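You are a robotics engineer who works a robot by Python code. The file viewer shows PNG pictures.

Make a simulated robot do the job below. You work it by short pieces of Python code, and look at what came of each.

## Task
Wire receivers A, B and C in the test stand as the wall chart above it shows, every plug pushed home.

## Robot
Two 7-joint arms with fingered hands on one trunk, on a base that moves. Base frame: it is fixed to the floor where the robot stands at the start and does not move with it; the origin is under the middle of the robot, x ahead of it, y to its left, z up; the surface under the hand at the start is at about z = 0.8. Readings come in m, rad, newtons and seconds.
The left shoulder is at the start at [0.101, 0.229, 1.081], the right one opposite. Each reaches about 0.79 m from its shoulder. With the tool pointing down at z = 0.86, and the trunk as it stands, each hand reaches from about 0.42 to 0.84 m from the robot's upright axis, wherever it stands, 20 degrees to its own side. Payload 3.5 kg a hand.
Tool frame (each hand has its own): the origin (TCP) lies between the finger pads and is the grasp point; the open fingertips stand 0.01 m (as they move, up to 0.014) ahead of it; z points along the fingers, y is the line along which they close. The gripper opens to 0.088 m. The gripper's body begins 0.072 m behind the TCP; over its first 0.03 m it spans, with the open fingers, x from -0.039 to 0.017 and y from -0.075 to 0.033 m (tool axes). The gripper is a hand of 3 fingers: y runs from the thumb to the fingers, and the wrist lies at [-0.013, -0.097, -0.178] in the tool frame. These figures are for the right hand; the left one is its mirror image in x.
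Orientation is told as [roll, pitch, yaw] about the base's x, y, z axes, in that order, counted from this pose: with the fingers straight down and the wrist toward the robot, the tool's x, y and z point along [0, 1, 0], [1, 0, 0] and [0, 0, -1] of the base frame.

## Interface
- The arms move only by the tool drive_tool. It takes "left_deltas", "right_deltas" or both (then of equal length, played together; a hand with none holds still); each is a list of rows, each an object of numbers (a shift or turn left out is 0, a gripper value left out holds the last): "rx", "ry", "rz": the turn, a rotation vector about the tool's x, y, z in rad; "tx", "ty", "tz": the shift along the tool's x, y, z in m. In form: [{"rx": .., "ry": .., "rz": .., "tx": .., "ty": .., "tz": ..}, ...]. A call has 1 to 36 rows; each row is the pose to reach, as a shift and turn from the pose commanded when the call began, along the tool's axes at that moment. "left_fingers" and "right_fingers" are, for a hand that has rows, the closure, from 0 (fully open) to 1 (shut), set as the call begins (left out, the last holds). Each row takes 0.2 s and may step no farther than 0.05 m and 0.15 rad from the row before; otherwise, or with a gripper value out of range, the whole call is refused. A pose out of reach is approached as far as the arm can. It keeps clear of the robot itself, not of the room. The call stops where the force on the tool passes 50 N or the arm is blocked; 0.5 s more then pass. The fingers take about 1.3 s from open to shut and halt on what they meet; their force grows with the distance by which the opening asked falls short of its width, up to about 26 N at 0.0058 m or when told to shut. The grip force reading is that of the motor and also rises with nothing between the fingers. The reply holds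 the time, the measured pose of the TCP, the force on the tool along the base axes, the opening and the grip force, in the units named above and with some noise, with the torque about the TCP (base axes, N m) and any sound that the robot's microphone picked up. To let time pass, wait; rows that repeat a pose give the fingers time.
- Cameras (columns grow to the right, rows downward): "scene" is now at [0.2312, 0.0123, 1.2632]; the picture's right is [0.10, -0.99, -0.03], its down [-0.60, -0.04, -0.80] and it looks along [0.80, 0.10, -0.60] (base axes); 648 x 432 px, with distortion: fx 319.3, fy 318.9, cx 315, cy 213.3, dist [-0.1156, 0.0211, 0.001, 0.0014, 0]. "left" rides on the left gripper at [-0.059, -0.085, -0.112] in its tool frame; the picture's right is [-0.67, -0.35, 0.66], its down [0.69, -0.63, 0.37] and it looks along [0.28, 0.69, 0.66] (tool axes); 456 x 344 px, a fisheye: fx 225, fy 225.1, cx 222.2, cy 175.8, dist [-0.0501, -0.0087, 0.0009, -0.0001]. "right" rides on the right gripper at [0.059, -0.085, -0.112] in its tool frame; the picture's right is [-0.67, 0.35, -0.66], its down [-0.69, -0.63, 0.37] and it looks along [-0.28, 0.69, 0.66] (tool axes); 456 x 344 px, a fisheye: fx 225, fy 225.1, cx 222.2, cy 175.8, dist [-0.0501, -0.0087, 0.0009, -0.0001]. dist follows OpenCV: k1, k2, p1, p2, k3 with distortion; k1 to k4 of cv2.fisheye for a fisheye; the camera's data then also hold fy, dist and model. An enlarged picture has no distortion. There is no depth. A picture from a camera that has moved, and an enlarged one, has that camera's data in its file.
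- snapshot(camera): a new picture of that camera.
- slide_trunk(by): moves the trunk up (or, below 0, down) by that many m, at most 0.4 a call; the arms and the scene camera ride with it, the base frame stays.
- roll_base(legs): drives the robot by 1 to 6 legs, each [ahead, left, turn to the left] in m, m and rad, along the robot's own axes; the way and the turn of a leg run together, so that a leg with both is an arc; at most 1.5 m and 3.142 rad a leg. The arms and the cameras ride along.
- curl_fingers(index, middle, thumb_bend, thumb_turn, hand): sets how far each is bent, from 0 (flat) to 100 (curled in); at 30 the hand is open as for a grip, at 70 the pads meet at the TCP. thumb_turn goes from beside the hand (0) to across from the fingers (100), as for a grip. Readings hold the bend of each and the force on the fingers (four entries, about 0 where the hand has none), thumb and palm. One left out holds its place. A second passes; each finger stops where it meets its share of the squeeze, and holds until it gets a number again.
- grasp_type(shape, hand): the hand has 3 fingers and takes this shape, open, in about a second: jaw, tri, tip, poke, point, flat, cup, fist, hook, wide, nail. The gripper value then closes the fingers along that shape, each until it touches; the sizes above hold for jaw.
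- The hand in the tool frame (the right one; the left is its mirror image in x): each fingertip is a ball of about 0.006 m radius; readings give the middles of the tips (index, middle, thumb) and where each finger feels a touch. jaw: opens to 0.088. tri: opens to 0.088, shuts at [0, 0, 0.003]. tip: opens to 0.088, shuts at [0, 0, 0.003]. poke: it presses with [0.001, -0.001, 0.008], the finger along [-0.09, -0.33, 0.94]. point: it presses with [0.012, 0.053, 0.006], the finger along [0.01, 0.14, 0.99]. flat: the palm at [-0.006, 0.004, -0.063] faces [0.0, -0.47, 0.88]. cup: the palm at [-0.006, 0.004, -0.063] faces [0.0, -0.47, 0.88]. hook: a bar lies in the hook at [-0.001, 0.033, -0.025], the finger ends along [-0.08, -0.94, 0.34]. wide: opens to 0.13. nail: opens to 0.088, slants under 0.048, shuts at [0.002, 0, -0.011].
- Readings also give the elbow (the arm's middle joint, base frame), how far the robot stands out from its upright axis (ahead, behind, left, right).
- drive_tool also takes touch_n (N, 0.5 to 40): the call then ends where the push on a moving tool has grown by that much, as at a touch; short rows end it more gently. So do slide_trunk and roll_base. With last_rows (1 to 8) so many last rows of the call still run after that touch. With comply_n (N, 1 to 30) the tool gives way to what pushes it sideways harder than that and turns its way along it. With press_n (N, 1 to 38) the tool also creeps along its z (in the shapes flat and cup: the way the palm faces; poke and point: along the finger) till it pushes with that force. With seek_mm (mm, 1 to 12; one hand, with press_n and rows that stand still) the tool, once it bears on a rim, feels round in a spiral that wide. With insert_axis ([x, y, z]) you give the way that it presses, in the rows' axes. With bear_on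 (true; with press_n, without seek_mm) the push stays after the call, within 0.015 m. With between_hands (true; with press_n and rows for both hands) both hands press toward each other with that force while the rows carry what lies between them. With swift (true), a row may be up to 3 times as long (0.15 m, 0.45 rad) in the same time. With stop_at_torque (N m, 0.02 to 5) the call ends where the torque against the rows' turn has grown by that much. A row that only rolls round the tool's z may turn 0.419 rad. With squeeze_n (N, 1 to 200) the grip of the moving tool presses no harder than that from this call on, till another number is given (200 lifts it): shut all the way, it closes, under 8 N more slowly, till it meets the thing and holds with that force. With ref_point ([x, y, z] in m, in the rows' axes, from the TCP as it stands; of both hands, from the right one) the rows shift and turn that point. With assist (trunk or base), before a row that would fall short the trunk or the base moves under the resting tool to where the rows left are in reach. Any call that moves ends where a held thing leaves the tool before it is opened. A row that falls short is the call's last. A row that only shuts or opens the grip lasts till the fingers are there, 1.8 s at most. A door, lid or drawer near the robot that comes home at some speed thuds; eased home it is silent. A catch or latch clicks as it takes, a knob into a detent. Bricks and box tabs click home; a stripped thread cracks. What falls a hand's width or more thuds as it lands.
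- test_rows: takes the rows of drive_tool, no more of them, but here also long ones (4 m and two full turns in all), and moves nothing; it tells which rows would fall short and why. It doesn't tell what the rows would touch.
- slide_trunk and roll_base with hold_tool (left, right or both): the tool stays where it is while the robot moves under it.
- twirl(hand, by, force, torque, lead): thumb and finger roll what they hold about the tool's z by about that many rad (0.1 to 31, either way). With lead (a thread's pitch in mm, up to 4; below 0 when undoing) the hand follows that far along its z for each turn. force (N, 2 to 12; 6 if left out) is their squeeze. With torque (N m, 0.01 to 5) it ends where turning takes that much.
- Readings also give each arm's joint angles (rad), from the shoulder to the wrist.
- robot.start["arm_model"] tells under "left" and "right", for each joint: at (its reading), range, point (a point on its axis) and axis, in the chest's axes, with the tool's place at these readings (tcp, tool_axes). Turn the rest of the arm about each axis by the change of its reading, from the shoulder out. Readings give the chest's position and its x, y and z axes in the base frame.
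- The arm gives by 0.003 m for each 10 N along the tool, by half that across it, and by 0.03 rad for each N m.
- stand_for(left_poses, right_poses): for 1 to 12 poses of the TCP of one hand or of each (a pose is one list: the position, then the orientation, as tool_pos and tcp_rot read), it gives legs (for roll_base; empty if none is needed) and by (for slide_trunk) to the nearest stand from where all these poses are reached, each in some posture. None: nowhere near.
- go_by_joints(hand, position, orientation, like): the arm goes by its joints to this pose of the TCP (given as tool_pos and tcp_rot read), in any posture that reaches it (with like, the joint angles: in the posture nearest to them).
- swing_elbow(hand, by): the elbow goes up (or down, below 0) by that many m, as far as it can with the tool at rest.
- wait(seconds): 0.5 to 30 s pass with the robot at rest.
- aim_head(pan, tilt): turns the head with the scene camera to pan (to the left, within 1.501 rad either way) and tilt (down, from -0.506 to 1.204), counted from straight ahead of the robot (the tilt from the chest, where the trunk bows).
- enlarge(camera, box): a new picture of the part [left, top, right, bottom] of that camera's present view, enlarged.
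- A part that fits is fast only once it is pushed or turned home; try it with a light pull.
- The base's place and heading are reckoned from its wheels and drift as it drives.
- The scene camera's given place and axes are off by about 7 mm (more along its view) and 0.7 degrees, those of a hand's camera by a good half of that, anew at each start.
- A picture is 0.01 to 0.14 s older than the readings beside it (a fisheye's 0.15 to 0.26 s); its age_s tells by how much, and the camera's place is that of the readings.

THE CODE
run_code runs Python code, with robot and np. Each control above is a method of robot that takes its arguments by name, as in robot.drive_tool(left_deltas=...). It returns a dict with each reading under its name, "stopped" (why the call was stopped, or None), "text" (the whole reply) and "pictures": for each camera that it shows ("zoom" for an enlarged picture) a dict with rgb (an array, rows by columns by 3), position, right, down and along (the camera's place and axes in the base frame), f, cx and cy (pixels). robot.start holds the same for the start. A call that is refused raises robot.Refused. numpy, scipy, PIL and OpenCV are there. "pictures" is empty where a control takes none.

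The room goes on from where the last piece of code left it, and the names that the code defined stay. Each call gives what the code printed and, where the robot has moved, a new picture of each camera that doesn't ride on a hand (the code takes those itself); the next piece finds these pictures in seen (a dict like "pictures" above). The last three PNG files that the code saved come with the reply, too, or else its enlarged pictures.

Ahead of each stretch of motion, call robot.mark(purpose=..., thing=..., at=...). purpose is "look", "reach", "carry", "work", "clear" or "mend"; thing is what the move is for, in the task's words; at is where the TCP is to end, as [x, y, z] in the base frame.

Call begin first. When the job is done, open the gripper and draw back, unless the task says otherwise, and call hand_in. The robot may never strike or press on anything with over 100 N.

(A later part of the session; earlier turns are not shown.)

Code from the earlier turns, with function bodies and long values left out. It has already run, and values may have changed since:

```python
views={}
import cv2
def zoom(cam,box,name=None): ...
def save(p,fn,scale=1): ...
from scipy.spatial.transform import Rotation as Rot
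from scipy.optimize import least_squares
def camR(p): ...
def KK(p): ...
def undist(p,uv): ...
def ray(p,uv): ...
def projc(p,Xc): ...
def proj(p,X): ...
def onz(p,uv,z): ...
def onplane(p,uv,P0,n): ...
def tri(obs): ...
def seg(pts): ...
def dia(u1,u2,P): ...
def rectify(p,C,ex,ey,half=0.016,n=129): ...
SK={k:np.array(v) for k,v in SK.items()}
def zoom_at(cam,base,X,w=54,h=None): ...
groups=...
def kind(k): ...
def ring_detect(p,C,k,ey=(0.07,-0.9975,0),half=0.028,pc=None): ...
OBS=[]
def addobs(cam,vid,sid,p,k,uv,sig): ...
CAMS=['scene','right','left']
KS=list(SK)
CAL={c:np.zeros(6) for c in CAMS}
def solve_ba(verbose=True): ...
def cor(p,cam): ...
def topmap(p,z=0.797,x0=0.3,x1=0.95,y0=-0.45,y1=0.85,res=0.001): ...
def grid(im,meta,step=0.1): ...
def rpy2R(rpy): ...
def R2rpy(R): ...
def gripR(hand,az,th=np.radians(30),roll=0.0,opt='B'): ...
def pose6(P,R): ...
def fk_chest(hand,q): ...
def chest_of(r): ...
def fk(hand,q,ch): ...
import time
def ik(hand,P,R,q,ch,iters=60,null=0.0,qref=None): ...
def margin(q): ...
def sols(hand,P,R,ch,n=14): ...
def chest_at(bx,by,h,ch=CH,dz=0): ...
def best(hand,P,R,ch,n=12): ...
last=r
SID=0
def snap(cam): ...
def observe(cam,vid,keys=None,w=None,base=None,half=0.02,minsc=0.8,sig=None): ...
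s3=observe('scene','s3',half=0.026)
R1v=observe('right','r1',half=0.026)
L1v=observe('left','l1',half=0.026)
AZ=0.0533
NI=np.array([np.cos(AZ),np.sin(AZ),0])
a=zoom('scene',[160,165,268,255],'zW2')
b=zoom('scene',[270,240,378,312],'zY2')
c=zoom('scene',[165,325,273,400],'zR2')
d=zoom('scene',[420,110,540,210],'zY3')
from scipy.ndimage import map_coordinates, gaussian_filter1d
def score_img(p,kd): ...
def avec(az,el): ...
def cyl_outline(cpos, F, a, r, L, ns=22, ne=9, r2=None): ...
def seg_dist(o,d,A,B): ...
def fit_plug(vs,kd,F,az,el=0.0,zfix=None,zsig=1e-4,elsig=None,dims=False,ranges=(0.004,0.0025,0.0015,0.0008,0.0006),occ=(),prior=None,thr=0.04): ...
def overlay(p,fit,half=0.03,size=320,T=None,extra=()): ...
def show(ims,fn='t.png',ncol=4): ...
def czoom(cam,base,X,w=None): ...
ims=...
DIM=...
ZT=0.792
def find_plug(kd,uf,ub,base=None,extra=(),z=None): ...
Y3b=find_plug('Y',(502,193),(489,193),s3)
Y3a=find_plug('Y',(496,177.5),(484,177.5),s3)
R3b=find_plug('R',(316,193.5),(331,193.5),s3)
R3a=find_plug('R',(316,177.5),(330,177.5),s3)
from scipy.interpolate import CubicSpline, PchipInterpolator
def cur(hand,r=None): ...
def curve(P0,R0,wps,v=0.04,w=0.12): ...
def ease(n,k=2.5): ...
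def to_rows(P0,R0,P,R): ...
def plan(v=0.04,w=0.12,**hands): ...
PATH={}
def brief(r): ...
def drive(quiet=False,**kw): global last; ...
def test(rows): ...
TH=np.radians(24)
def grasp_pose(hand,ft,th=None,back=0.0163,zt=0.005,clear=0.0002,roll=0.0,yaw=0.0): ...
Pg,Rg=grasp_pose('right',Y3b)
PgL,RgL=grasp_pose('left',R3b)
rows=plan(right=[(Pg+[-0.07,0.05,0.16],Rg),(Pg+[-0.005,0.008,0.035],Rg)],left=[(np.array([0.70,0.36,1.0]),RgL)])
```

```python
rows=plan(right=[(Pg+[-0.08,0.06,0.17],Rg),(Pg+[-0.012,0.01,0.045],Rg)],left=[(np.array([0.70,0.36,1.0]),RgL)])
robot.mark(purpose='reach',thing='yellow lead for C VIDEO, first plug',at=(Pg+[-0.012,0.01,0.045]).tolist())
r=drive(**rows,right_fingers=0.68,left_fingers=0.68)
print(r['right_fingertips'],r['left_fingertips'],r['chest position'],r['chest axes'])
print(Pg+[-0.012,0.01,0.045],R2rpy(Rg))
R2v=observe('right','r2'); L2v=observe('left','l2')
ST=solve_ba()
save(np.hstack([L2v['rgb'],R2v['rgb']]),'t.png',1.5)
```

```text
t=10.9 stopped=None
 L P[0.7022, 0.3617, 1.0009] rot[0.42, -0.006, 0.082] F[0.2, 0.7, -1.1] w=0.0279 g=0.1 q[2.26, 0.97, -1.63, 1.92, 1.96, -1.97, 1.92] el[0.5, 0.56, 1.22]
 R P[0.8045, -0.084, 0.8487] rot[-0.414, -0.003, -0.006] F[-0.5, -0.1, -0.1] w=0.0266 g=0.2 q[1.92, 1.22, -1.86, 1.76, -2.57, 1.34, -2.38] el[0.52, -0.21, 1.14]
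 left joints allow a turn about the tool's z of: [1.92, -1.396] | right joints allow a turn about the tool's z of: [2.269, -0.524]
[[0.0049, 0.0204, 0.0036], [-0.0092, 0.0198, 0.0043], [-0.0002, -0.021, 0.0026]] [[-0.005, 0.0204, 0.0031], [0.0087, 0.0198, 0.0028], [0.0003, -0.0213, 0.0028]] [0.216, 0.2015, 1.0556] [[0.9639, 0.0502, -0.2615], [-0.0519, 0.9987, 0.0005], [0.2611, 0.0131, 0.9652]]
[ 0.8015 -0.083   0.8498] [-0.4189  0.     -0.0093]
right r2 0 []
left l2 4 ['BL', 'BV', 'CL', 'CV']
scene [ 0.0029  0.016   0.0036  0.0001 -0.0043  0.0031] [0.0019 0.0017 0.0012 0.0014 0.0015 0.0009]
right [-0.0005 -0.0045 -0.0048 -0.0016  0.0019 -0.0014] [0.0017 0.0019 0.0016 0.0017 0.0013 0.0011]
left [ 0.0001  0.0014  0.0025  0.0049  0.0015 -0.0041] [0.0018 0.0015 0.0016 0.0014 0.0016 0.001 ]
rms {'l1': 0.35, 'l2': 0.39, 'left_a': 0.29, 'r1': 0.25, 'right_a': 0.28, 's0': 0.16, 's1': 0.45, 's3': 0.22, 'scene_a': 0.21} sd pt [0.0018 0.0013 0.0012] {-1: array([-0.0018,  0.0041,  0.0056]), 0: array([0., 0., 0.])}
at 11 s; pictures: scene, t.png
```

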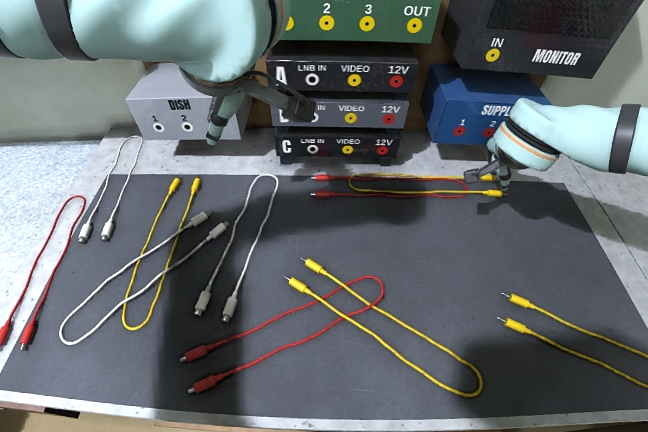

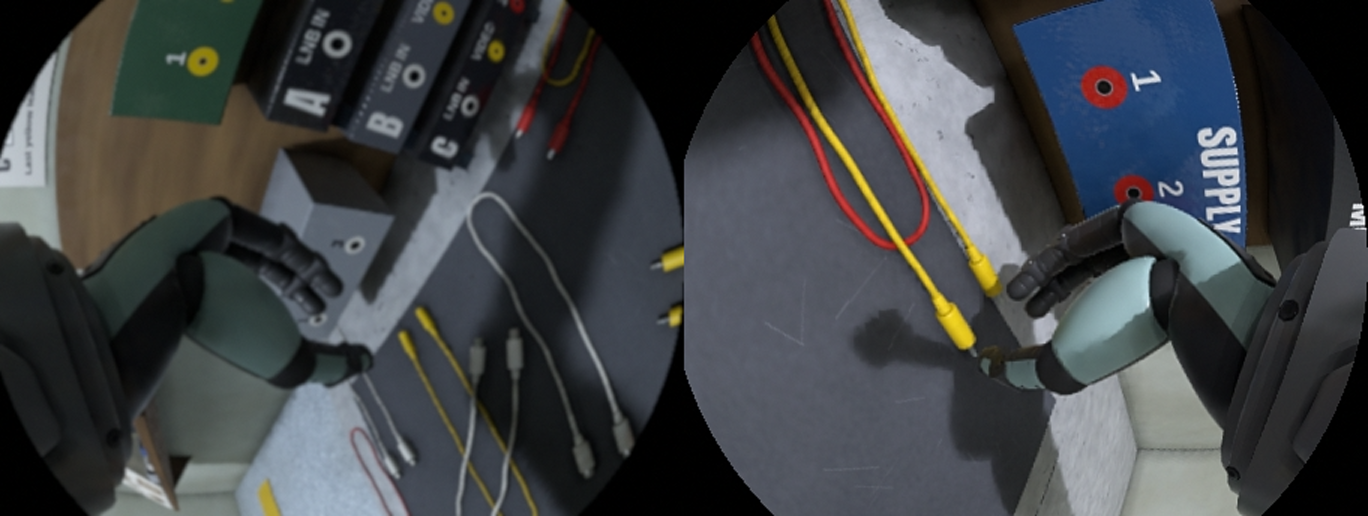

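```python
def observe(cam,vid,keys=None,base=None,half=0.019,minsc=0.88,sig=None,maxang=50,show_=False):
    base=base or snap(cam); bc=cor(base,cam); H,W=base['rgb'].shape[:2]; got=[]
    for k in (keys or KS):
        if k in PLUGGED: continue
        u=proj(bc,SK[k])[0]; q=camR(bc).T@(SK[k]-bc['position']); dist=np.linalg.norm(q)
        rad=0.015*base['f']/dist
        if not(rad<u[0]<W-rad and rad<u[1]<H-rad and q[2]/dist>np.cos(np.radians(maxang))): continue
        if abs((SK[k]-bc['position'])@NI)/dist<0.3: continue
        w=max(0.022*base['f']/dist,54 if cam=='scene' else 38)
        zz=zoom_at(cam,bc,SK[k],w,w if cam!='scene' else None)
        uv,sc=ring_detect(zz,SK[k],k,ey=(NI[1],-NI[0],0),half=half,pc=cor(zz,cam))
        if sc>minsc:
            addobs(cam,vid,SID,zz,k,uv,sig or (0.0003 if cam=='scene' else 0.0005)); got.append(k)
    print(cam,vid,len(got),' '.join(got))
    return base
PLUGGED={}
OBS[:]=[o for o in OBS if o['vid'] not in('l2',)]
observe('right','r2',base=R2v); observe('left','l2',base=L2v); s4=observe('scene','s4',minsc=0.93)
ST=solve_ba()
print({k:SK[k] for k in ('CV','CR','P1','D1')})
vs=[czoom('scene',s4,Y3b['F']),czoom('right',R2v,Y3b['F']-0.013*Y3b['a'],45)]
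ft=fit_plug(vs,'Y',Y3b['F'],np.radians(-88),ranges=(0.005,0.003,0.0015,0.0008,0.0006)); print(ft['F'],np.degrees([ft['az'],ft['el']]),ft['n'],ft['inl'],ft['sd'])
show([overlay(v,ft) for v in vs])
Y3b=ft
```

```text
right r2 1 P1
left l2 5 S1 AL BL CL CV
scene s4 14 S2 S3 SO MI P1 P2 AL AV AR BV BR CL CV CR
scene [ 0.0027  0.0162  0.0032 -0.0012 -0.0038  0.0031] [0.0017 0.0012 0.0012 0.0011 0.0014 0.0008]
right [-0.0004 -0.0039 -0.005  -0.0035  0.0019 -0.0019] [0.0016 0.0015 0.0015 0.0013 0.0011 0.0009]
left [ 0.0001  0.0017  0.0025  0.0049  0.0028 -0.0039] [0.0016 0.0014 0.0015 0.0011 0.0012 0.0009]
rms {'l1': 0.47, 'l2': 0.26, 'left_a': 0.31, 'r1': 0.26, 'r2': 0.09, 'right_a': 0.27, 's0': 0.18, 's1': 0.38, 's3': 0.24, 's4': 0.24, 'scene_a': 0.21} sd pt [0.0013 0.001  0.001 ] {-1: array([-0.0024,  0.0035,  0.0053]), 0: array([0., 0., 0.])}
{'CV': array([0.8488, 0.1897, 0.8522]), 'CR': array([0.8521, 0.1251, 0.8522]), 'P1': array([ 0.8593, -0.0042,  0.9018]), 'D1': array([0.8306, 0.5323, 0.9021])}
[ 0.8067 -0.1083  0.8048] [-92.4956   3.1114] [56, 50] 0.5849056603773585 [0.0002 0.0001 0.0002 0.0114 0.0147 0.     0.    ]
at 11 s; pictures: t.png
```

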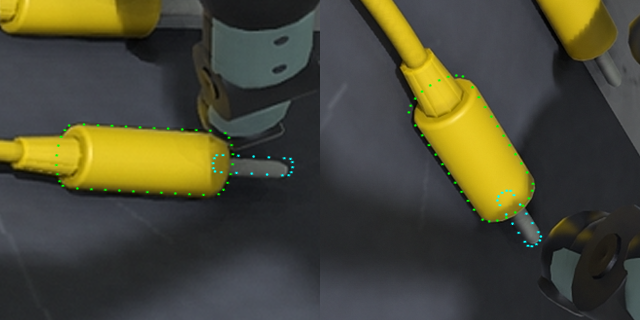

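```python
ft=fit_plug(vs,'Y',Y3b['F'],np.radians(-90),dims=True,ranges=(0.003,0.002,0.0015,0.0008,0.0006)); print(ft['F'],np.degrees([ft['az'],ft['el']]),ft['r'],ft['L'],ft['n'],ft['inl'])
ims=[overlay(v,ft) for v in vs]; Y3b=ft
def guess(kd,uf,ub,base,z=0.806):
    bc=cor(base,'scene'); F=onz(bc,uf,z); B=onz(bc,ub,z); az=np.arctan2(*(F-B)[1::-1]); return (F+B)/2+avec(az,0)*0.0125,az
for nm,kd,uf,ub,cam,bs in [('Y3a','Y',(496,177.5),(484,177.5),'right',R2v),('R3b','R',(316,193.5),(331,193.5),'left',L2v),('W2b','W',(224,227),(214,234),'left',L2v),('W2a','W',(206,215),(195,221),'left',L2v),('Y1b','Y',(199,179),(195,190),'left',L2v)]:
    F,az=guess(kd,uf,ub,s4)
    v2=[czoom('scene',s4,F),czoom(cam,bs,F)]
    f=fit_plug(v2,kd,F,az,dims=True,ranges=(0.006,0.004,0.003,0.002,0.0015,0.0008,0.0006))
    print(nm,f['F'],np.degrees([f['az'],f['el']]),round(f['r'],5),round(f['L'],5),f['n'],round(f['inl'],2),'table',round(f['F'][2]-f['r'],4))
    ims+=[overlay(v,f) for v in v2]
show(ims)
```

```text
[ 0.8093 -0.1099  0.8018] [-92.5728   3.0462] 0.0064405241224555956 0.024092203439888205 [55, 52] 0.9065420560747663
Y3a [ 0.8262 -0.0909  0.826 ] [-84.3651  -3.6703] 0.00501 0.02742 [29, 42] 0.92 table 0.821
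R3b [0.7716 0.2436 0.809 ] [93.5642 -1.4413] 0.00594 0.02571 [57, 56] 0.88 table 0.803
W2b [0.6875 0.3899 0.8135] [-33.8283  -0.8954] 0.00697 0.02571 [47, 52] 0.98 table 0.8065
W2a [0.7059 0.4279 0.8142] [-44.081    1.6623] 0.00695 0.02339 [48, 52] 0.96 table 0.8073
Y1b [0.7925 0.4721 0.8067] [1.8274 1.0703] 0.0063 0.02532 [54, 57] 0.9 table 0.8004
at 11 s; pictures: t.png
```

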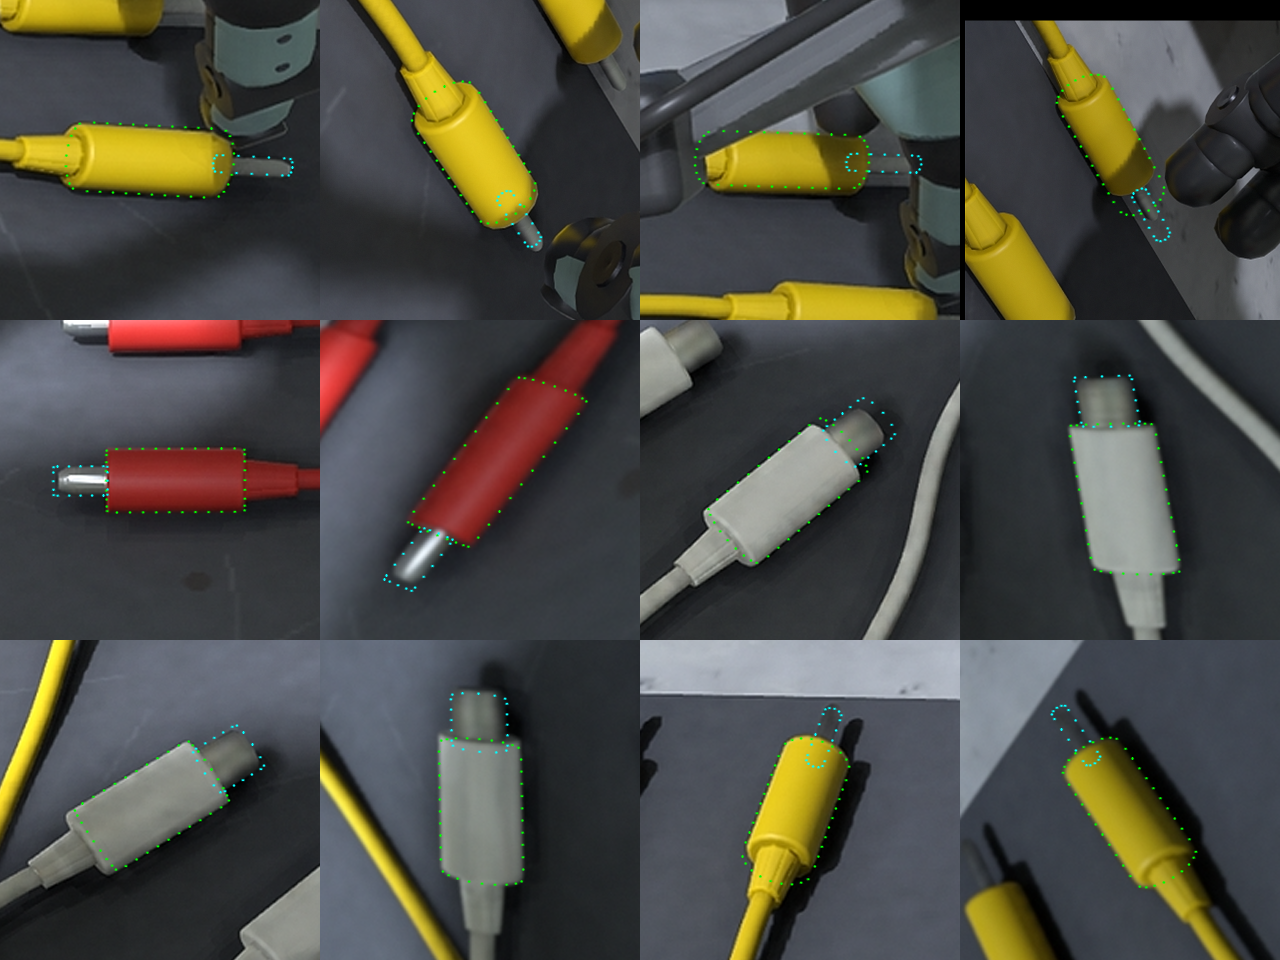

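```python
TP={}; TPR={}
def solve_ba(verbose=True):
    global ZT
    keys=KS+list(TP); allp={**SK,**TP}
    vids=sorted({o['vid'] for o in OBS}); sids=sorted({o['sid'] for o in OBS}-{SID})
    ci=np.array([CAMS.index(o['cam']) for o in OBS]); ki=np.array([keys.index(o['k']) for o in OBS]); vi=np.array([vids.index(o['vid']) for o in OBS])
    si=np.array([0 if o['sid']==SID else 1+sids.index(o['sid']) for o in OBS])
    O=np.array([o['o'] for o in OBS]); RR=np.array([o['R'] for o in OBS]); D=np.array([o['d'] for o in OBS]); S=np.array([o['sig'] for o in OBS])
    nk=len(keys); nv=len(vids); ns=len(sids)
    ps=np.array([[.012,.012,.012,.005,.005,.008],[.007,.007,.007,.003,.003,.0045],[.007,.007,.007,.003,.003,.0045]])*np.array([.7,.7,.7,1,1,1])
    tpi=[keys.index(k) for k in TPR]; tpr=np.array(list(TPR.values())); gi=[[keys.index(k) for k in g] for g in groups.values()]
    Xp=np.array([allp[k] for k in keys])
    def f(x):
        c=x[:18].reshape(3,6); X=x[18:18+3*nk].reshape(nk,3); v=x[18+3*nk:18+3*nk+6*nv].reshape(nv,6); s=np.vstack([np.zeros(3),x[18+3*nk+6*nv:-1].reshape(ns,3)])
        P=X[ki]; ss=s[si]; cs,sn=np.cos(ss[:,2]),np.sin(ss[:,2]); dx=P[:,0]-0.86; dy=P[:,1]-0.2
        P=np.c_[0.86+cs*dx-sn*dy+ss[:,0],0.2+sn*dx+cs*dy+ss[:,1],P[:,2]]
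        q=np.einsum('nji,nj->ni',RR,P-O)-c[ci,3:]-v[vi,3:]
        q=Rot.from_rotvec(c[ci,:3]+v[vi,:3]).inv().apply(q); q/=np.linalg.norm(q,axis=1)[:,None]
        res=[((q-D)/S[:,None]).ravel(),(c/ps).ravel(),(v/np.array([.0012]*3+[.0003]*3)).ravel(),(s[1:]/0.03).ravel(),((X-Xp)/0.1).ravel()]
        for idx in gi: res.append((X[idx,2]-X[idx,2].mean())/0.0001)
        if tpi: res.append((X[tpi,2]-tpr-x[-1])/0.0003)
        res.append([(x[-1]-ZPRIOR[0])/ZPRIOR[1]])
        return np.concatenate(res)
    x0=np.r_[np.ravel([CAL[c] for c in CAMS]),Xp.ravel(),np.zeros(6*nv+3*ns),ZT]
    so=least_squares(f,x0,loss='soft_l1',f_scale=2,x_scale=0.001,max_nfev=40)
    x=so.x; sd=np.sqrt(np.diag(np.linalg.inv(so.jac.T@so.jac)))
    for i,c in enumerate(CAMS):
        CAL[c]=x[6*i:6*i+6]
        if verbose: print(c,CAL[c],sd[6*i:6*i+6])
    for i,k in enumerate(keys): (SK if k in SK else TP)[k]=x[18+3*i:21+3*i]
    ZT=x[-1]
    rr=np.linalg.norm(so.fun[:3*len(OBS)].reshape(-1,3),axis=1)
    global VOFF; VOFF=dict(zip(vids,x[18+3*nk:18+3*nk+6*nv].reshape(nv,6)))
    if verbose: print('rms',{v:round(float(np.sqrt((rr[vi==i]**2).mean())),1) for i,v in enumerate(vids)})
    print('ZT %.4f+-%.4f'%(ZT,sd[-1]),'CV',SK['CV'],'sd',sd[18+3*KS.index('CV'):21+3*KS.index('CV')])
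ZPRIOR=(0.8,0.02); ZT=0.801
DIM['Y'].update(L=0.0245,r=0.0061); DIM['R'].update(L=0.0255); DIM['W'].update(L=0.0245)
PX={'Y3b':('Y',(502,193),(489,193)),'Y3a':('Y',(496,177.5),(484,177.5)),'R3b':('R',(316,193.5),(331,193.5)),'R3a':('R',(316,177.5),(330,177.5)),
'W2b':('W',(224,227),(214,234)),'W2a':('W',(206,215),(195,221)),'Y1b':('Y',(199,179),(195,190)),'Y1a':('Y',(178,179),(173,190)),
'Y2a':('Y',(308,261),(320,269)),'Y2b':('Y',(292,280),(305,289)),'W3a':('W',(202,308),(208,292)),'W3b':('W',(229,314),(234,297)),
'R2a':('R',(188,357),(205,349)),'R2b':('R',(196,388),(215,379)),'Y4a':('Y',(512,297),(528,303)),'Y4b':('Y',(507,322),(525,328)),
'W1a':('W',(84,237),(88,224)),'W1b':('W',(106,235),(111,222))}
LF={}
def single(p,kd,F,az,z):
    return fit_plug([p],kd,F,az,zfix=z,zsig=0.01,elsig=0.01,ranges=(0.006,0.004,0.003,0.002,0.001,0.0007))
def raw_zoom(cam,base,X): 
    w=54 if cam=='scene' else 38
    return zoom_at(cam,cor(base,cam),X,w,w if cam!='scene' else None)
def tie(nm,cam,vid,zz,sig,thr=0.9):
    f0=LF[nm]; p=cor(zz,cam); C=f0['F']-f0['a']*f0['L']/2; u=proj(p,C)[0]; H,W=p['rgb'].shape[:2]
    q=camR(p).T@(C-p['position'])
    if q[2]/np.linalg.norm(q)<np.cos(np.radians(55)) or not(15<u[0]<W-15 and 15<u[1]<H-15): return None
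    f=single(p,f0['kd'],f0['F'],f0['az'],f0['F'][2])
    if f['inl']>=thr and f['n'][0]>=44:
        addobs(cam,vid,SID,zz,nm,proj(p,f['F']-f['a']*f['L']/2)[0],sig); return nm
for nm,(kd,uf,ub) in PX.items():
    F,az=guess(kd,uf,ub,s4,ZT+DIM[kd]['r']); F[2]=ZT+DIM[kd]['r']
    zz=raw_zoom('scene',s4,F); f=fit_plug([cor(zz,'scene')],kd,F,az,zfix=F[2],elsig=0.005,ranges=(0.006,0.004,0.003,0.002,0.001,0.0007))
    LF[nm]=f; TP[nm]=f['F']-f['a']*f['L']/2; TPR[nm]=DIM[kd]['r']
    print(nm,f['n'],round(f['inl'],2),round(np.degrees(f['az']),1),end='; ')
    if f['inl']>0.85 and f['n'][0]>44: addobs('scene','s4',SID,zz,nm,proj(cor(zz,'scene'),TP[nm])[0],0.0005)
print()
for cam,vid,bs in [('left','l2',L2v),('right','r2',R2v)]:
    got=[]
    for nm in LF:
        q=camR(bs).T@(TP[nm]-bs['position'])
        u=proj(bs,TP[nm])[0]
        if q[2]/np.linalg.norm(q)>np.cos(np.radians(50)) and 15<u[0]<440 and 15<u[1]<330: got.append(tie(nm,cam,vid,raw_zoom(cam,bs,TP[nm]),0.001,0.8))
    print(vid,got)
for cam,vid,bs in [('left','l1',L1v),('right','r1',R1v)]:
    print(vid,[tie(nm,cam,vid,bs,0.002,0.8) for nm in LF if nm[0]!='W'])
print([tie(nm,'scene','s3',views[zn],0.0005) for zn,nms in [('zW2',['W2a','W2b','Y1a','Y1b']),('zY2',['Y2a','Y2b']),('zR2',['R2a','R2b']),('zY3',['Y3a','Y3b']),('zR3',['R3a','R3b'])] for nm in nms])
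solve_ba()
print({k:TP[k] for k in ('Y3b','Y3a','R3b')})
```

```text
Y3b [56] 0.91 -90.4; Y3a [52] 0.92 -89.2; R3b [57] 1.0 95.0; R3a [57] 0.81 96.3; W2b [50] 0.96 -34.6; W2a [49] 0.98 -42.8; Y1b [57] 0.91 2.6; Y1a [57] 0.95 -4.8; Y2a [57] 0.95 59.3; Y2b [57] 0.95 60.3; W3a [50] 1.0 172.8; W3b [50] 0.98 172.9; R2a [55] 0.6 118.2; R2b [57] 0.93 120.8; Y4a [54] 0.98 65.7; Y4b [55] 0.98 65.7; W1a [52] 1.0 -169.8; W1b [52] 0.98 -169.8; 
l2 ['R3b', 'R3a', 'W2b', 'W2a', 'Y1b', 'Y1a', 'W1a', 'W1b']
r2 ['Y3b', 'Y3a']
l1 [None, None, 'R3b', 'R3a', None, None, None, None, 'R2a', None, None, None]
code19:68: RuntimeWarning: Mean of empty slice.
  return dict(F=x[:3],az=x[3],el=x[4],a=avec(x[3],x[4]),r=x[5],L=x[6],sd=sd,n=[int(t[1].sum()) for t in T],inl=float((abs(r)<2).mean()),T=T,kd=kd)
numpy/_core/_methods.py:144: RuntimeWarning: invalid value encountered in scalar divide
  ret = ret.dtype.type(ret / rcount)
r1 [None, None, 'R3b', 'R3a', None, None, None, None, 'R2a', 'R2b', None, None]
['W2a', 'W2b', 'Y1a', 'Y1b', 'Y2a', 'Y2b', 'R2a', 'R2b', 'Y3a', 'Y3b', 'R3a', 'R3b']
scene [ 0.0031  0.0159  0.0025 -0.0008 -0.0042  0.0032] [0.0015 0.0013 0.0012 0.001  0.0014 0.0009]
right [ 0.0007 -0.0032 -0.0057 -0.0033  0.0022 -0.002 ] [0.0014 0.0014 0.0016 0.0013 0.0011 0.001 ]
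left [ 0.0007  0.0009  0.0019  0.0048  0.0026 -0.0037] [0.0015 0.0013 0.0013 0.0011 0.0012 0.0009]
rms {'l1': 0.9, 'l2': 0.5, 'left_a': 0.3, 'r1': 0.8, 'r2': 0.4, 'right_a': 0.3, 's0': 0.2, 's1': 0.4, 's3': 0.4, 's4': 0.4, 'scene_a': 0.2}
ZT 0.8028+-0.0012 CV [0.8499 0.1895 0.8522] sd [0.0013 0.0009 0.0012]
{'Y3b': array([ 0.8041, -0.0925,  0.8088]), 'Y3a': array([ 0.8447, -0.0918,  0.8089]), 'R3b': array([0.7742, 0.2307, 0.8088])}
at 11 s; pictures: 171_zoom.png, 172_zoom.png, 173_zoom.png
```

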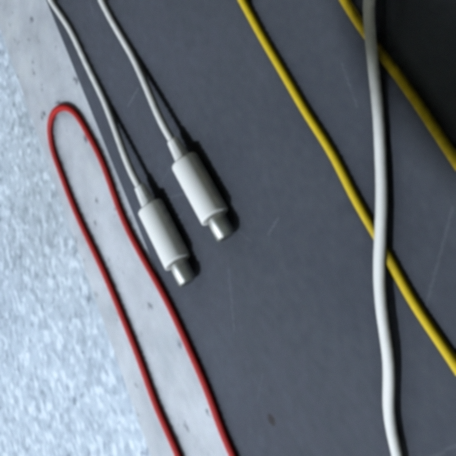

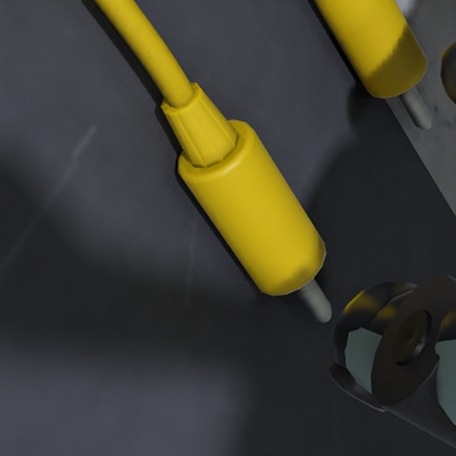

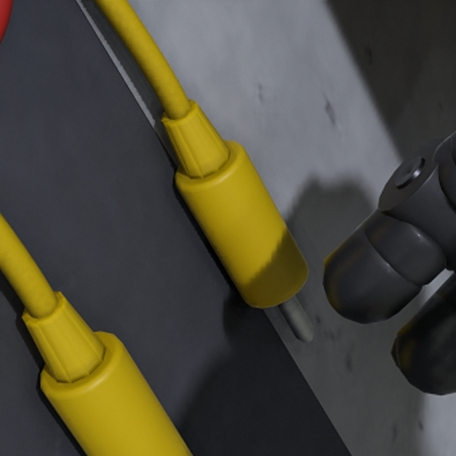

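```python
vs=[czoom('right',R2v,TP['Y3b'],45)]
ft=fit_plug(vs,'Y',TP['Y3b']+LF['Y3b']['a']*0.012,LF['Y3b']['az'],zfix=ZT+0.006,elsig=0.002,dims=True); print(ft['F'],np.degrees(ft['az']),ft['r'],ft['L'],ft['inl'])
Y3b=ft
Pg,Rg=grasp_pose('right',Y3b,zt=0.0035,back=0.0150,clear=0.0); print(Pg)
def line_rows(hand,pts,R):
    P0,R0=cur(hand); return to_rows(P0,R0,[np.array(p) for p in pts],[R]*len(pts) if np.ndim(R)==2 else R)
P0,R0=cur('right')
fn,_=curve(P0,R0,[(Pg+[0,0.002,0.018],Rg),(Pg+[0,0,0.004],Rg)])
P,R=fn(np.linspace(0,1,7)[1:])
P=list(P)+[Pg+[0,0,z] for z in np.arange(0.003,-0.0041,-0.001)]; R=list(R)+[Rg]*8
robot.mark(purpose='reach',thing='yellow lead for C VIDEO, first plug',at=Pg.tolist())
r=drive(right_deltas=line_rows('right',P,R),touch_n=2.5)
print(r['right_fingertips'],r['right_finger forces'])
R3v=snap('right'); a=czoom('right',R3v,Y3b['F']-0.012*Y3b['a'],50); b=czoom('scene',snap('scene'),Y3b['F'])
show([a['rgb'],b['rgb']])
```

```text
[ 0.8045 -0.1046  0.8088] -90.12510299750318 0.006099178303192715 0.024317375426801038 0.9824561403508771
[ 0.8045 -0.0863  0.8139]
t=14.1 stopped=None
 L P[0.7023, 0.3616, 1.0007] rot[0.42, -0.004, 0.081] F[-0.5, 0.1, 0.7] w=0.0279 g=0.1 q[2.26, 0.97, -1.63, 1.92, 1.96, -1.97, 1.92] el[0.5, 0.56, 1.22]
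 R P[0.8008, -0.0853, 0.8126] rot[-0.422, -0.001, -0.007] F[0.4, 0.2, -0.5] w=0.0266 g=0.0 q[1.85, 1.18, -1.87, 1.75, -2.64, 1.31, -2.3] el[0.53, -0.21, 1.12]
 right_touch: [[0.0086, 0.0212, 0.0101], -, -] | right joints allow a turn about the tool's z of: [2.269, -0.524]
[[0.0049, 0.0204, 0.0036], [-0.0092, 0.0198, 0.0043], [-0.0002, -0.021, 0.0026]] [0.6, 0.0, 0.0, 0.1, 0.0, 0.1]
at 14 s; pictures: scene, t.png
```

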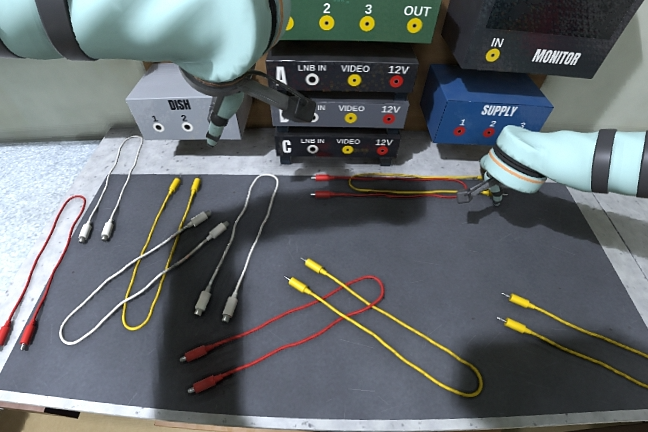

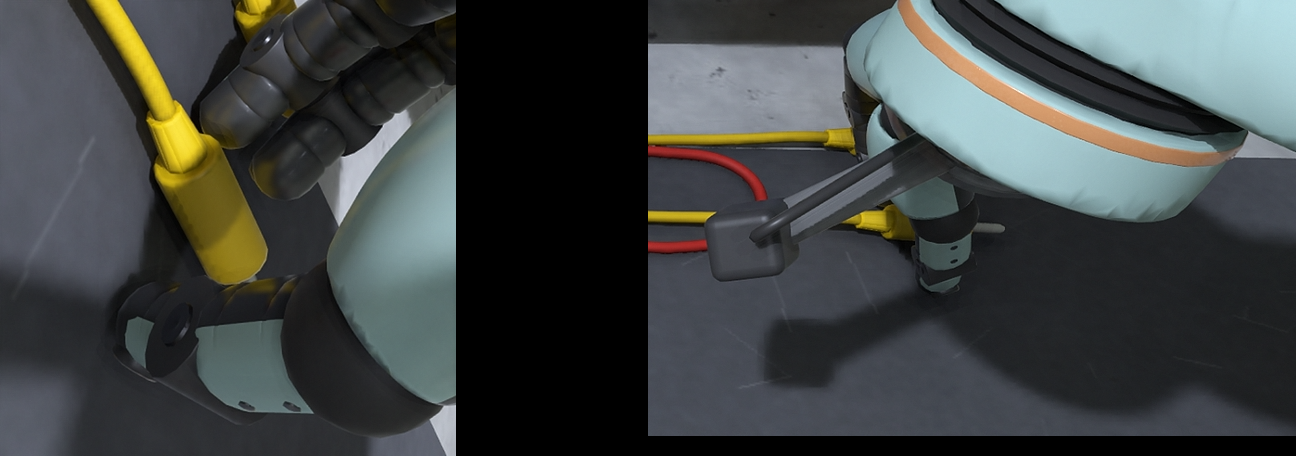

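```python
ZPRIOR=(0.800,0.0004)
print(tie('Y3b','right','r3',raw_zoom('right',R3v,TP['Y3b']),0.001,0.8))
observe('right','r3',base=R3v)
solve_ba(); print(TP['Y3b'])
DIM['Y'].update(r=0.0062,L=0.0247)
vs=[czoom('right',R3v,TP['Y3b'],50)]
ft=fit_plug(vs,'Y',TP['Y3b']+LF['Y3b']['a']*0.012,LF['Y3b']['az'],zfix=ZT+0.0062,elsig=0.002,dims=True); print(ft['F'],np.degrees(ft['az']),ft['r'],ft['L'],ft['inl'])
P0,R0=cur('right'); print('centre in tool',R0.T@(ft['F']-ft['a']*0.012-P0),R0.T@ft['a'])
Y3b=ft
tips=[P0+R0@np.array(t) for t in last['right_fingertips']]; print(np.array(tips))
show([overlay(vs[0],ft,half=0.04,size=500,extra=tips)])
```

```text
Y3b
right r3 2 P1 P2
scene [ 0.0028  0.0153  0.0026  0.0006 -0.0032  0.0038] [0.0015 0.0013 0.0012 0.0011 0.0013 0.0008]
right [ 0.0016 -0.0034 -0.0057 -0.003   0.0036 -0.0007] [0.0013 0.0015 0.0015 0.0011 0.001  0.001 ]
left [ 0.0003  0.0001  0.002   0.0065  0.002  -0.0033] [0.0015 0.0013 0.0014 0.0009 0.0012 0.0009]
rms {'l1': 0.9, 'l2': 0.5, 'left_a': 0.3, 'r1': 0.8, 'r2': 0.6, 'r3': 0.8, 'right_a': 0.3, 's0': 0.2, 's1': 0.3, 's3': 0.4, 's4': 0.4, 'scene_a': 0.2}
ZT 0.8001+-0.0004 CV [0.8507 0.1886 0.8499] sd [0.0013 0.0009 0.0007]
[ 0.8049 -0.0941  0.8061]
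[ 0.8031 -0.1029  0.8063] -90.77071598148329 0.005992034516252979 0.023592827635308376 0.9298245614035088
centre in tool [-0.0025  0.0025  0.008 ] [-0.9121 -0.0065  0.4099]
[[ 0.8212 -0.0824  0.8073]
 [ 0.8205 -0.0956  0.8125]
 [ 0.7798 -0.0864  0.8103]]
at 14 s; pictures: t.png
```

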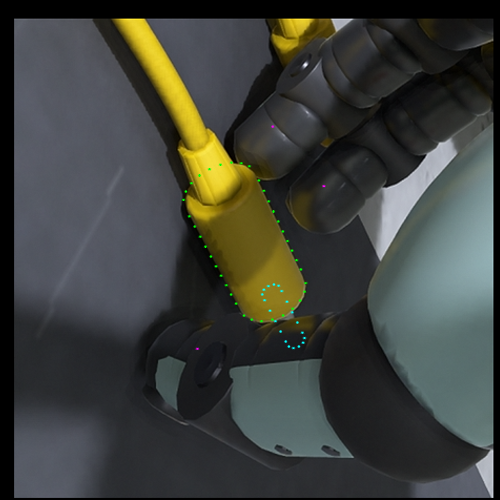

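```python
print({k:VOFF[k] for k in ('r2','r3','l2','s4')})
print(R2v['position'],R2v['along'],R3v['position'],R3v['along'],R3v['age_s'])
z2=[views[k] for k in views if False]
for nm,bs in (('r2',R2v),('r3',R3v)):
    p=cor(bs,'right')
    f=fit_plug([p],'Y',TP['Y3b']+LF['Y3b']['a']*0.012,LF['Y3b']['az'],zfix=ZT+0.006,elsig=0.002,dims=True); print(nm,f['F']-f['a']*f['L']/2,np.degrees(f['az']),f['r'],f['L'],f['inl'])
    uv,sc=ring_detect(bs,SK['P1'],'P1',ey=(NI[1],-NI[0],0),half=0.019,pc=p); print('  P1',onplane(p,uv,SK['P1'],NI)-SK['P1'],sc)
for i in range(4):
    rr=robot.snapshot(camera='right'); print(rr['text'][:80].replace('\n',' '),rr['pictures']['right']['position'],rr['pictures']['right']['along'])
print(rr.keys())
```

```text
{'r2': array([ 0.0002, -0.0013, -0.0008, -0.0016, -0.0001,  0.0007]), 'r3': array([-0.0004,  0.0016,  0.0003,  0.0012,  0.0003, -0.0009]), 'l2': array([ 0.0007, -0.0007,  0.0003,  0.    , -0.0002,  0.0002]), 's4': array([ 0.0002, -0.0002, -0.0002,  0.0001, -0.0001, -0.    ])}
[0.7188 0.0156 0.9286] [ 0.6918 -0.5315 -0.4888] [0.7168 0.0147 0.8897] [ 0.691  -0.5356 -0.4855] 0.203
r2 [ 0.8063 -0.0963  0.8061] -90.17167119835796 0.0065975051042243505 0.025225231485460797 1.0
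  P1 [-0.      0.      0.0017] 0.9650264978408813
r3 [ 0.8033 -0.0905  0.8061] -92.47328434729489 0.006465710595641482 0.023555002664847266 1.0
  P1 [-0.      0.0007 -0.002 ] 0.9545489549636841
taken [0.7168 0.0147 0.8897] [ 0.691  -0.5356 -0.4855]
taken [0.7168 0.0147 0.8897] [ 0.691  -0.5356 -0.4855]
taken [0.7168 0.0147 0.8897] [ 0.691  -0.5356 -0.4855]
taken [0.7168 0.0147 0.8897] [ 0.691  -0.5356 -0.4855]
dict_keys(['stopped', 'text', 'taken', 'pictures'])
at 14 s; pictures: none, as the robot has not moved
```

```python
time.sleep(1.0)
def chk(bs):
    p=cor(bs,'right')
    f=fit_plug([p],'Y',TP['Y3b']+LF['Y3b']['a']*0.012,LF['Y3b']['az'],zfix=ZT+0.006,elsig=0.002,dims=True); print(bs['position'],f['F']-f['a']*f['L']/2,np.degrees(f['az']),f['r'],f['L'],f['inl'])
    uv,sc=ring_detect(bs,SK['P1'],'P1',ey=(NI[1],-NI[0],0),half=0.019,pc=p); print('  P1',uv,onplane(p,uv,SK['P1'],NI)-SK['P1'],sc)
chk(R3v); chk(snap('right'))
last=robot.wait(seconds=0.5); brief(last)
R4v=snap('right'); chk(R4v)
```

```text
[0.7168 0.0147 0.8897] [ 0.8033 -0.0905  0.8061] -92.47328434729489 0.006465710595641482 0.023555002664847266 1.0
  P1 [330.4883  47.5561] [-0.      0.0007 -0.002 ] 0.9545489549636841
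[0.7168 0.0147 0.8897] [ 0.8033 -0.0906  0.8061] -92.36683653167204 0.006481562683980052 0.02339974176842393 1.0
  P1 [330.4916  47.5591] [-0.      0.0007 -0.002 ] 0.9546440839767456
t=14.6 stopped=None
 L P[0.7023, 0.3616, 1.0007] rot[0.418, -0.004, 0.081] F[1.3, 0.3, -0.2] w=0.0279 g=0.0 q[2.26, 0.97, -1.63, 1.92, 1.96, -1.97, 1.92] el[0.5, 0.55, 1.22]
 R P[0.8008, -0.0853, 0.8126] rot[-0.422, -0.001, -0.007] F[0.4, 0.6, 1.1] w=0.0266 g=0.1 q[1.85, 1.18, -1.87, 1.75, -2.64, 1.31, -2.3] el[0.53, -0.21, 1.12]
 left_mean force: [0.26, -0.12, 0.23] | right_mean force: [-0.14, -0.23, 0.45]
[0.7168 0.0147 0.8898] [ 0.8043 -0.0919  0.8061] -92.84518856017738 0.006687909345632948 0.022573944053018755 1.0
  P1 [331.7919  48.3165] [-0.      0.0001 -0.0012] 0.9538990259170532
at 15 s; pictures: scene
```

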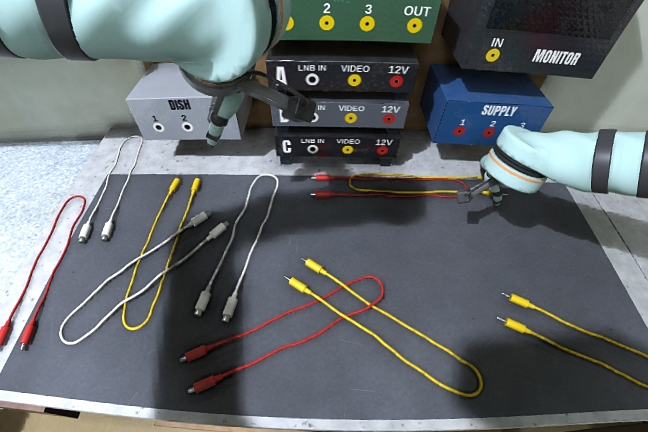

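```python
OBS[:]=[o for o in OBS if o['vid'] not in('r2','l2','r3')]
observe('right','r4',base=R4v); print(tie('Y3b','right','r4',raw_zoom('right',R4v,TP['Y3b']),0.002,0.8))
L4v=observe('left','l4')
print([tie(nm,'left','l4',raw_zoom('left',L4v,TP[nm]),0.001,0.8) for nm in ['R3b', 'R3a', 'W2b', 'W2a', 'Y1b', 'Y1a', 'W1a', 'W1b']])
solve_ba(); print(TP['Y3b'])
def mount(hand,p,r=None):
    P,R=cur(hand,r); return R.T@(p['position']-P),R.T@camR(p)
print(mount('left',L4v),mount('right',R4v))
P0,R0=cur('right')
Pn=np.array([TP['Y3b'][0],TP['Y3b'][1]+0.0072,P0[2]+0.0002]); print(Pn-P0)
robot.mark(purpose='reach',thing='yellow lead for C VIDEO, first plug',at=Pn.tolist())
r=drive(right_deltas=line_rows('right',[P0+(Pn-P0)*f for f in (0.6,1,1,1,1,1)],R0),right_fingers=1.0)
print(r['right_fingertips'],r['right_finger forces'],r['right_bend'])
R5v=snap('right'); a=czoom('right',R5v,TP['Y3b'],50); b=czoom('scene',snap('scene'),TP['Y3b'])
show([a['rgb'],b['rgb']])
```

```text
right r4 2 P1 P2
Y3b
left l4 5 S1 AL BL CL CV
['R3b', 'R3a', 'W2b', 'W2a', 'Y1b', 'Y1a', 'W1a', 'W1b']
scene [ 0.0026  0.0151  0.0027  0.0008 -0.0037  0.0038] [0.0015 0.0013 0.0012 0.001  0.0013 0.0008]
right [ 0.001  -0.0042 -0.0055 -0.0021  0.0031 -0.0007] [0.0014 0.0014 0.0016 0.001  0.001  0.0009]
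left [ 0.0002  0.0008  0.0022  0.0052  0.0019 -0.0032] [0.0015 0.0013 0.0014 0.0009 0.0011 0.0009]
rms {'l1': 0.9, 'l4': 0.5, 'left_a': 0.3, 'r1': 0.8, 'r4': 0.6, 'right_a': 0.3, 's0': 0.2, 's1': 0.4, 's3': 0.4, 's4': 0.4, 'scene_a': 0.2}
ZT 0.8000+-0.0004 CV [0.8515 0.1884 0.8496] sd [0.0013 0.0009 0.0007]
[ 0.8057 -0.0946  0.806 ]
(array([-0.059 , -0.0869, -0.1144]), array([[-0.6688,  0.686 ,  0.2864],
       [-0.3484, -0.6296,  0.6944],
       [ 0.6567,  0.3646,  0.6601]])) (array([ 0.059 , -0.0846, -0.1112]), array([[-0.6698, -0.6857, -0.285 ],
       [ 0.3489, -0.6294,  0.6944],
       [-0.6555,  0.3657,  0.6608]]))
[ 0.0049 -0.0021  0.0002]
t=16.1 stopped=None
 L P[0.7022, 0.3615, 1.0007] rot[0.419, -0.003, 0.082] F[-0.6, -0.4, 1.0] w=0.0279 g=0.0 q[2.26, 0.97, -1.63, 1.92, 1.96, -1.97, 1.92] el[0.5, 0.55, 1.22]
 R P[0.8062, -0.0889, 0.8133] rot[-0.422, -0.001, -0.007] F[-0.2, 0.5, -0.4] w=0.0050 g=5.8 q[1.84, 1.18, -1.87, 1.72, -2.63, 1.3, -2.31] el[0.53, -0.21, 1.12]
 left_mean force: [0.28, -0.17, -0.09] | right_mean force: [0.2, -0.04, 0.76] | right_touch: [[0.0053, 0.0057, 0.0048], [-0.0084, 0.0051, 0.0081], [0.001, -0.0046, 0.0042]] | right joints allow a turn about the tool's z of: [2.269, -0.524]
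[[0.0048, 0.01, 0.0042], [-0.0092, 0.0083, 0.0026], [-0.0001, -0.0099, 0.003]] [3.2, 1.4, 0.1, 0.0, 4.6, 0.1] [66.0, 68.0, 67.0, 100.0]
at 16 s; pictures: scene, t.png
```

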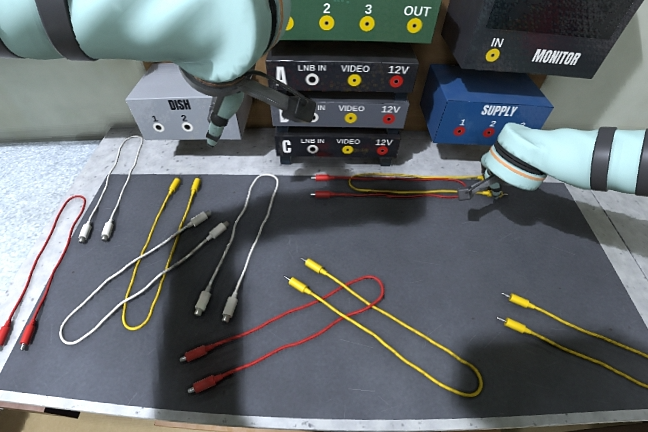

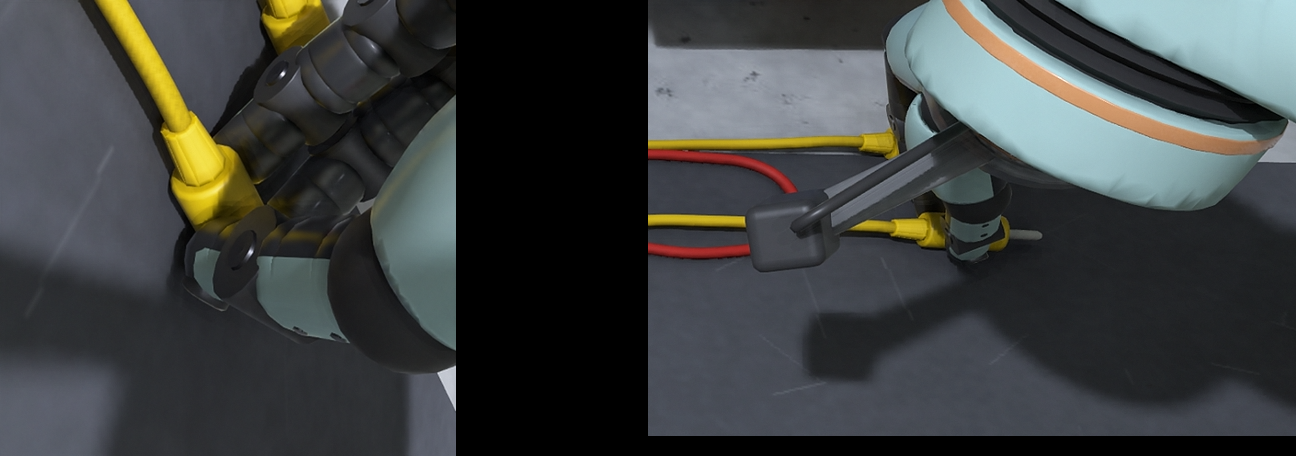

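```python
robot.mark(purpose='reach',thing='red lead for C 12V, first plug',at=last['left_tool_pos'])
last=robot.grasp_type(shape='tip',hand='left'); brief(last)
print(last['left_bend'],last['left_fingertips'])
print(last['right_fingertips'],last['right_finger forces'],last['right_bend'])
Lv=snap('left'); save(Lv,'t.png',1.5)
```

```text
t=17.0 stopped=None
 L P[0.7022, 0.3616, 1.0008] rot[0.418, -0.006, 0.084] F[0.1, -0.7, -0.1] w=0.0834 g=0.2 q[2.26, 0.97, -1.63, 1.92, 1.96, -1.97, 1.92] el[0.5, 0.56, 1.22]
 R P[0.8064, -0.0889, 0.8135] rot[-0.422, -0.001, -0.007] F[0.0, -0.3, 0.9] w=0.0045 g=13.2 q[1.84, 1.18, -1.87, 1.72, -2.63, 1.3, -2.31] el[0.53, -0.21, 1.12]
 right_touch: [[0.0046, 0.0047, 0.0047], [-0.0068, 0.0051, 0.0084], [0.0001, -0.0063, 0.0037]]
[30.0, 90.0, 33.0, 98.0] [[-0.0004, 0.0495, 0.0021], [0.0082, -0.0029, -0.0359], [0.0006, -0.0492, 0.0004]]
[[0.0045, 0.0083, 0.003], [-0.0089, 0.0064, 0.0038], [-0.0008, -0.0095, 0.002]] [6.3, 3.7, 0.0, 0.1, 9.3, 0.1] [68.0, 68.0, 67.0, 100.0]
at 17 s; pictures: scene, t.png
```

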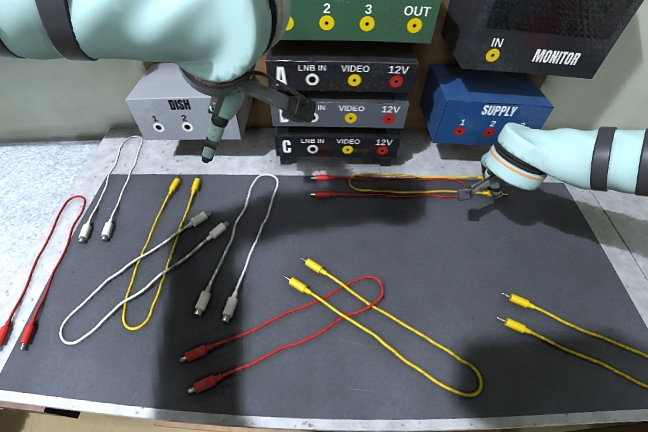

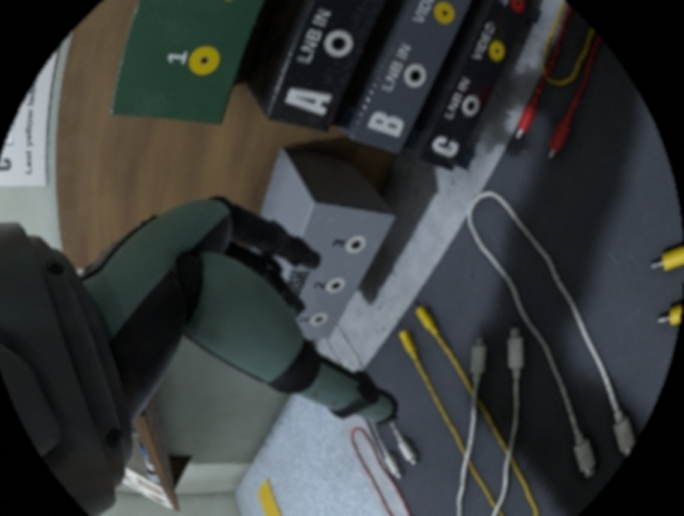

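```python
def hold(rows,n=2):
    return {k:v+[v[-1]]*n for k,v in rows.items()}
P0,R0=cur('right')
tgt=P0+[-0.06,-0.01,0.12]
robot.mark(purpose='carry',thing='yellow lead for C VIDEO',at=tgt.tolist())
r=drive(**hold(plan(v=0.03,right=[(P0+[-0.002,0,0.03],R0),(tgt,R0)]),1))
print(r['right_fingertips'],r['right_finger forces'],r['right_bend'])
P1,R1=cur('right'); C=P1+R1@[-0.003,0,0.007]
Rv=snap('right'); sv=snap('scene'); a=czoom('right',Rv,C,45); b=czoom('scene',sv,C)
print(mount('right',Rv)[0])
show([a['rgb'],b['rgb']])
```

```text
t=18.4 stopped=stopped in row 5 (right hand): the held thing left the tool; the commanded pose is now the measured one
 L P[0.7028, 0.3614, 1.0006] rot[0.42, -0.005, 0.082] F[0.0, -0.1, -0.2] w=0.0834 g=0.0 q[2.26, 0.97, -1.63, 1.92, 1.96, -1.97, 1.92] el[0.5, 0.56, 1.22]
 R P[0.7959, -0.0898, 0.8706] rot[-0.418, -0.003, -0.003] F[-0.2, -0.5, 0.3] w=0.0000 g=26.1 q[1.97, 1.27, -1.86, 1.81, -2.56, 1.38, -2.42] el[0.51, -0.22, 1.15]
 right joints allow a turn about the tool's z of: [2.443, -0.524] | stopped in row 5 (right hand): the held thing left the tool; the commanded pose is now the measured one
[[0.0048, 0.0042, 0.004], [-0.0088, 0.0024, 0.0031], [-0.001, -0.0021, 0.002]] [0.0, 0.0, 0.1, 0.0, 0.0, 0.0] [70.0, 71.0, 70.0, 100.0]
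[ 0.0601 -0.085  -0.1142]
at 18 s; pictures: scene, t.png
```

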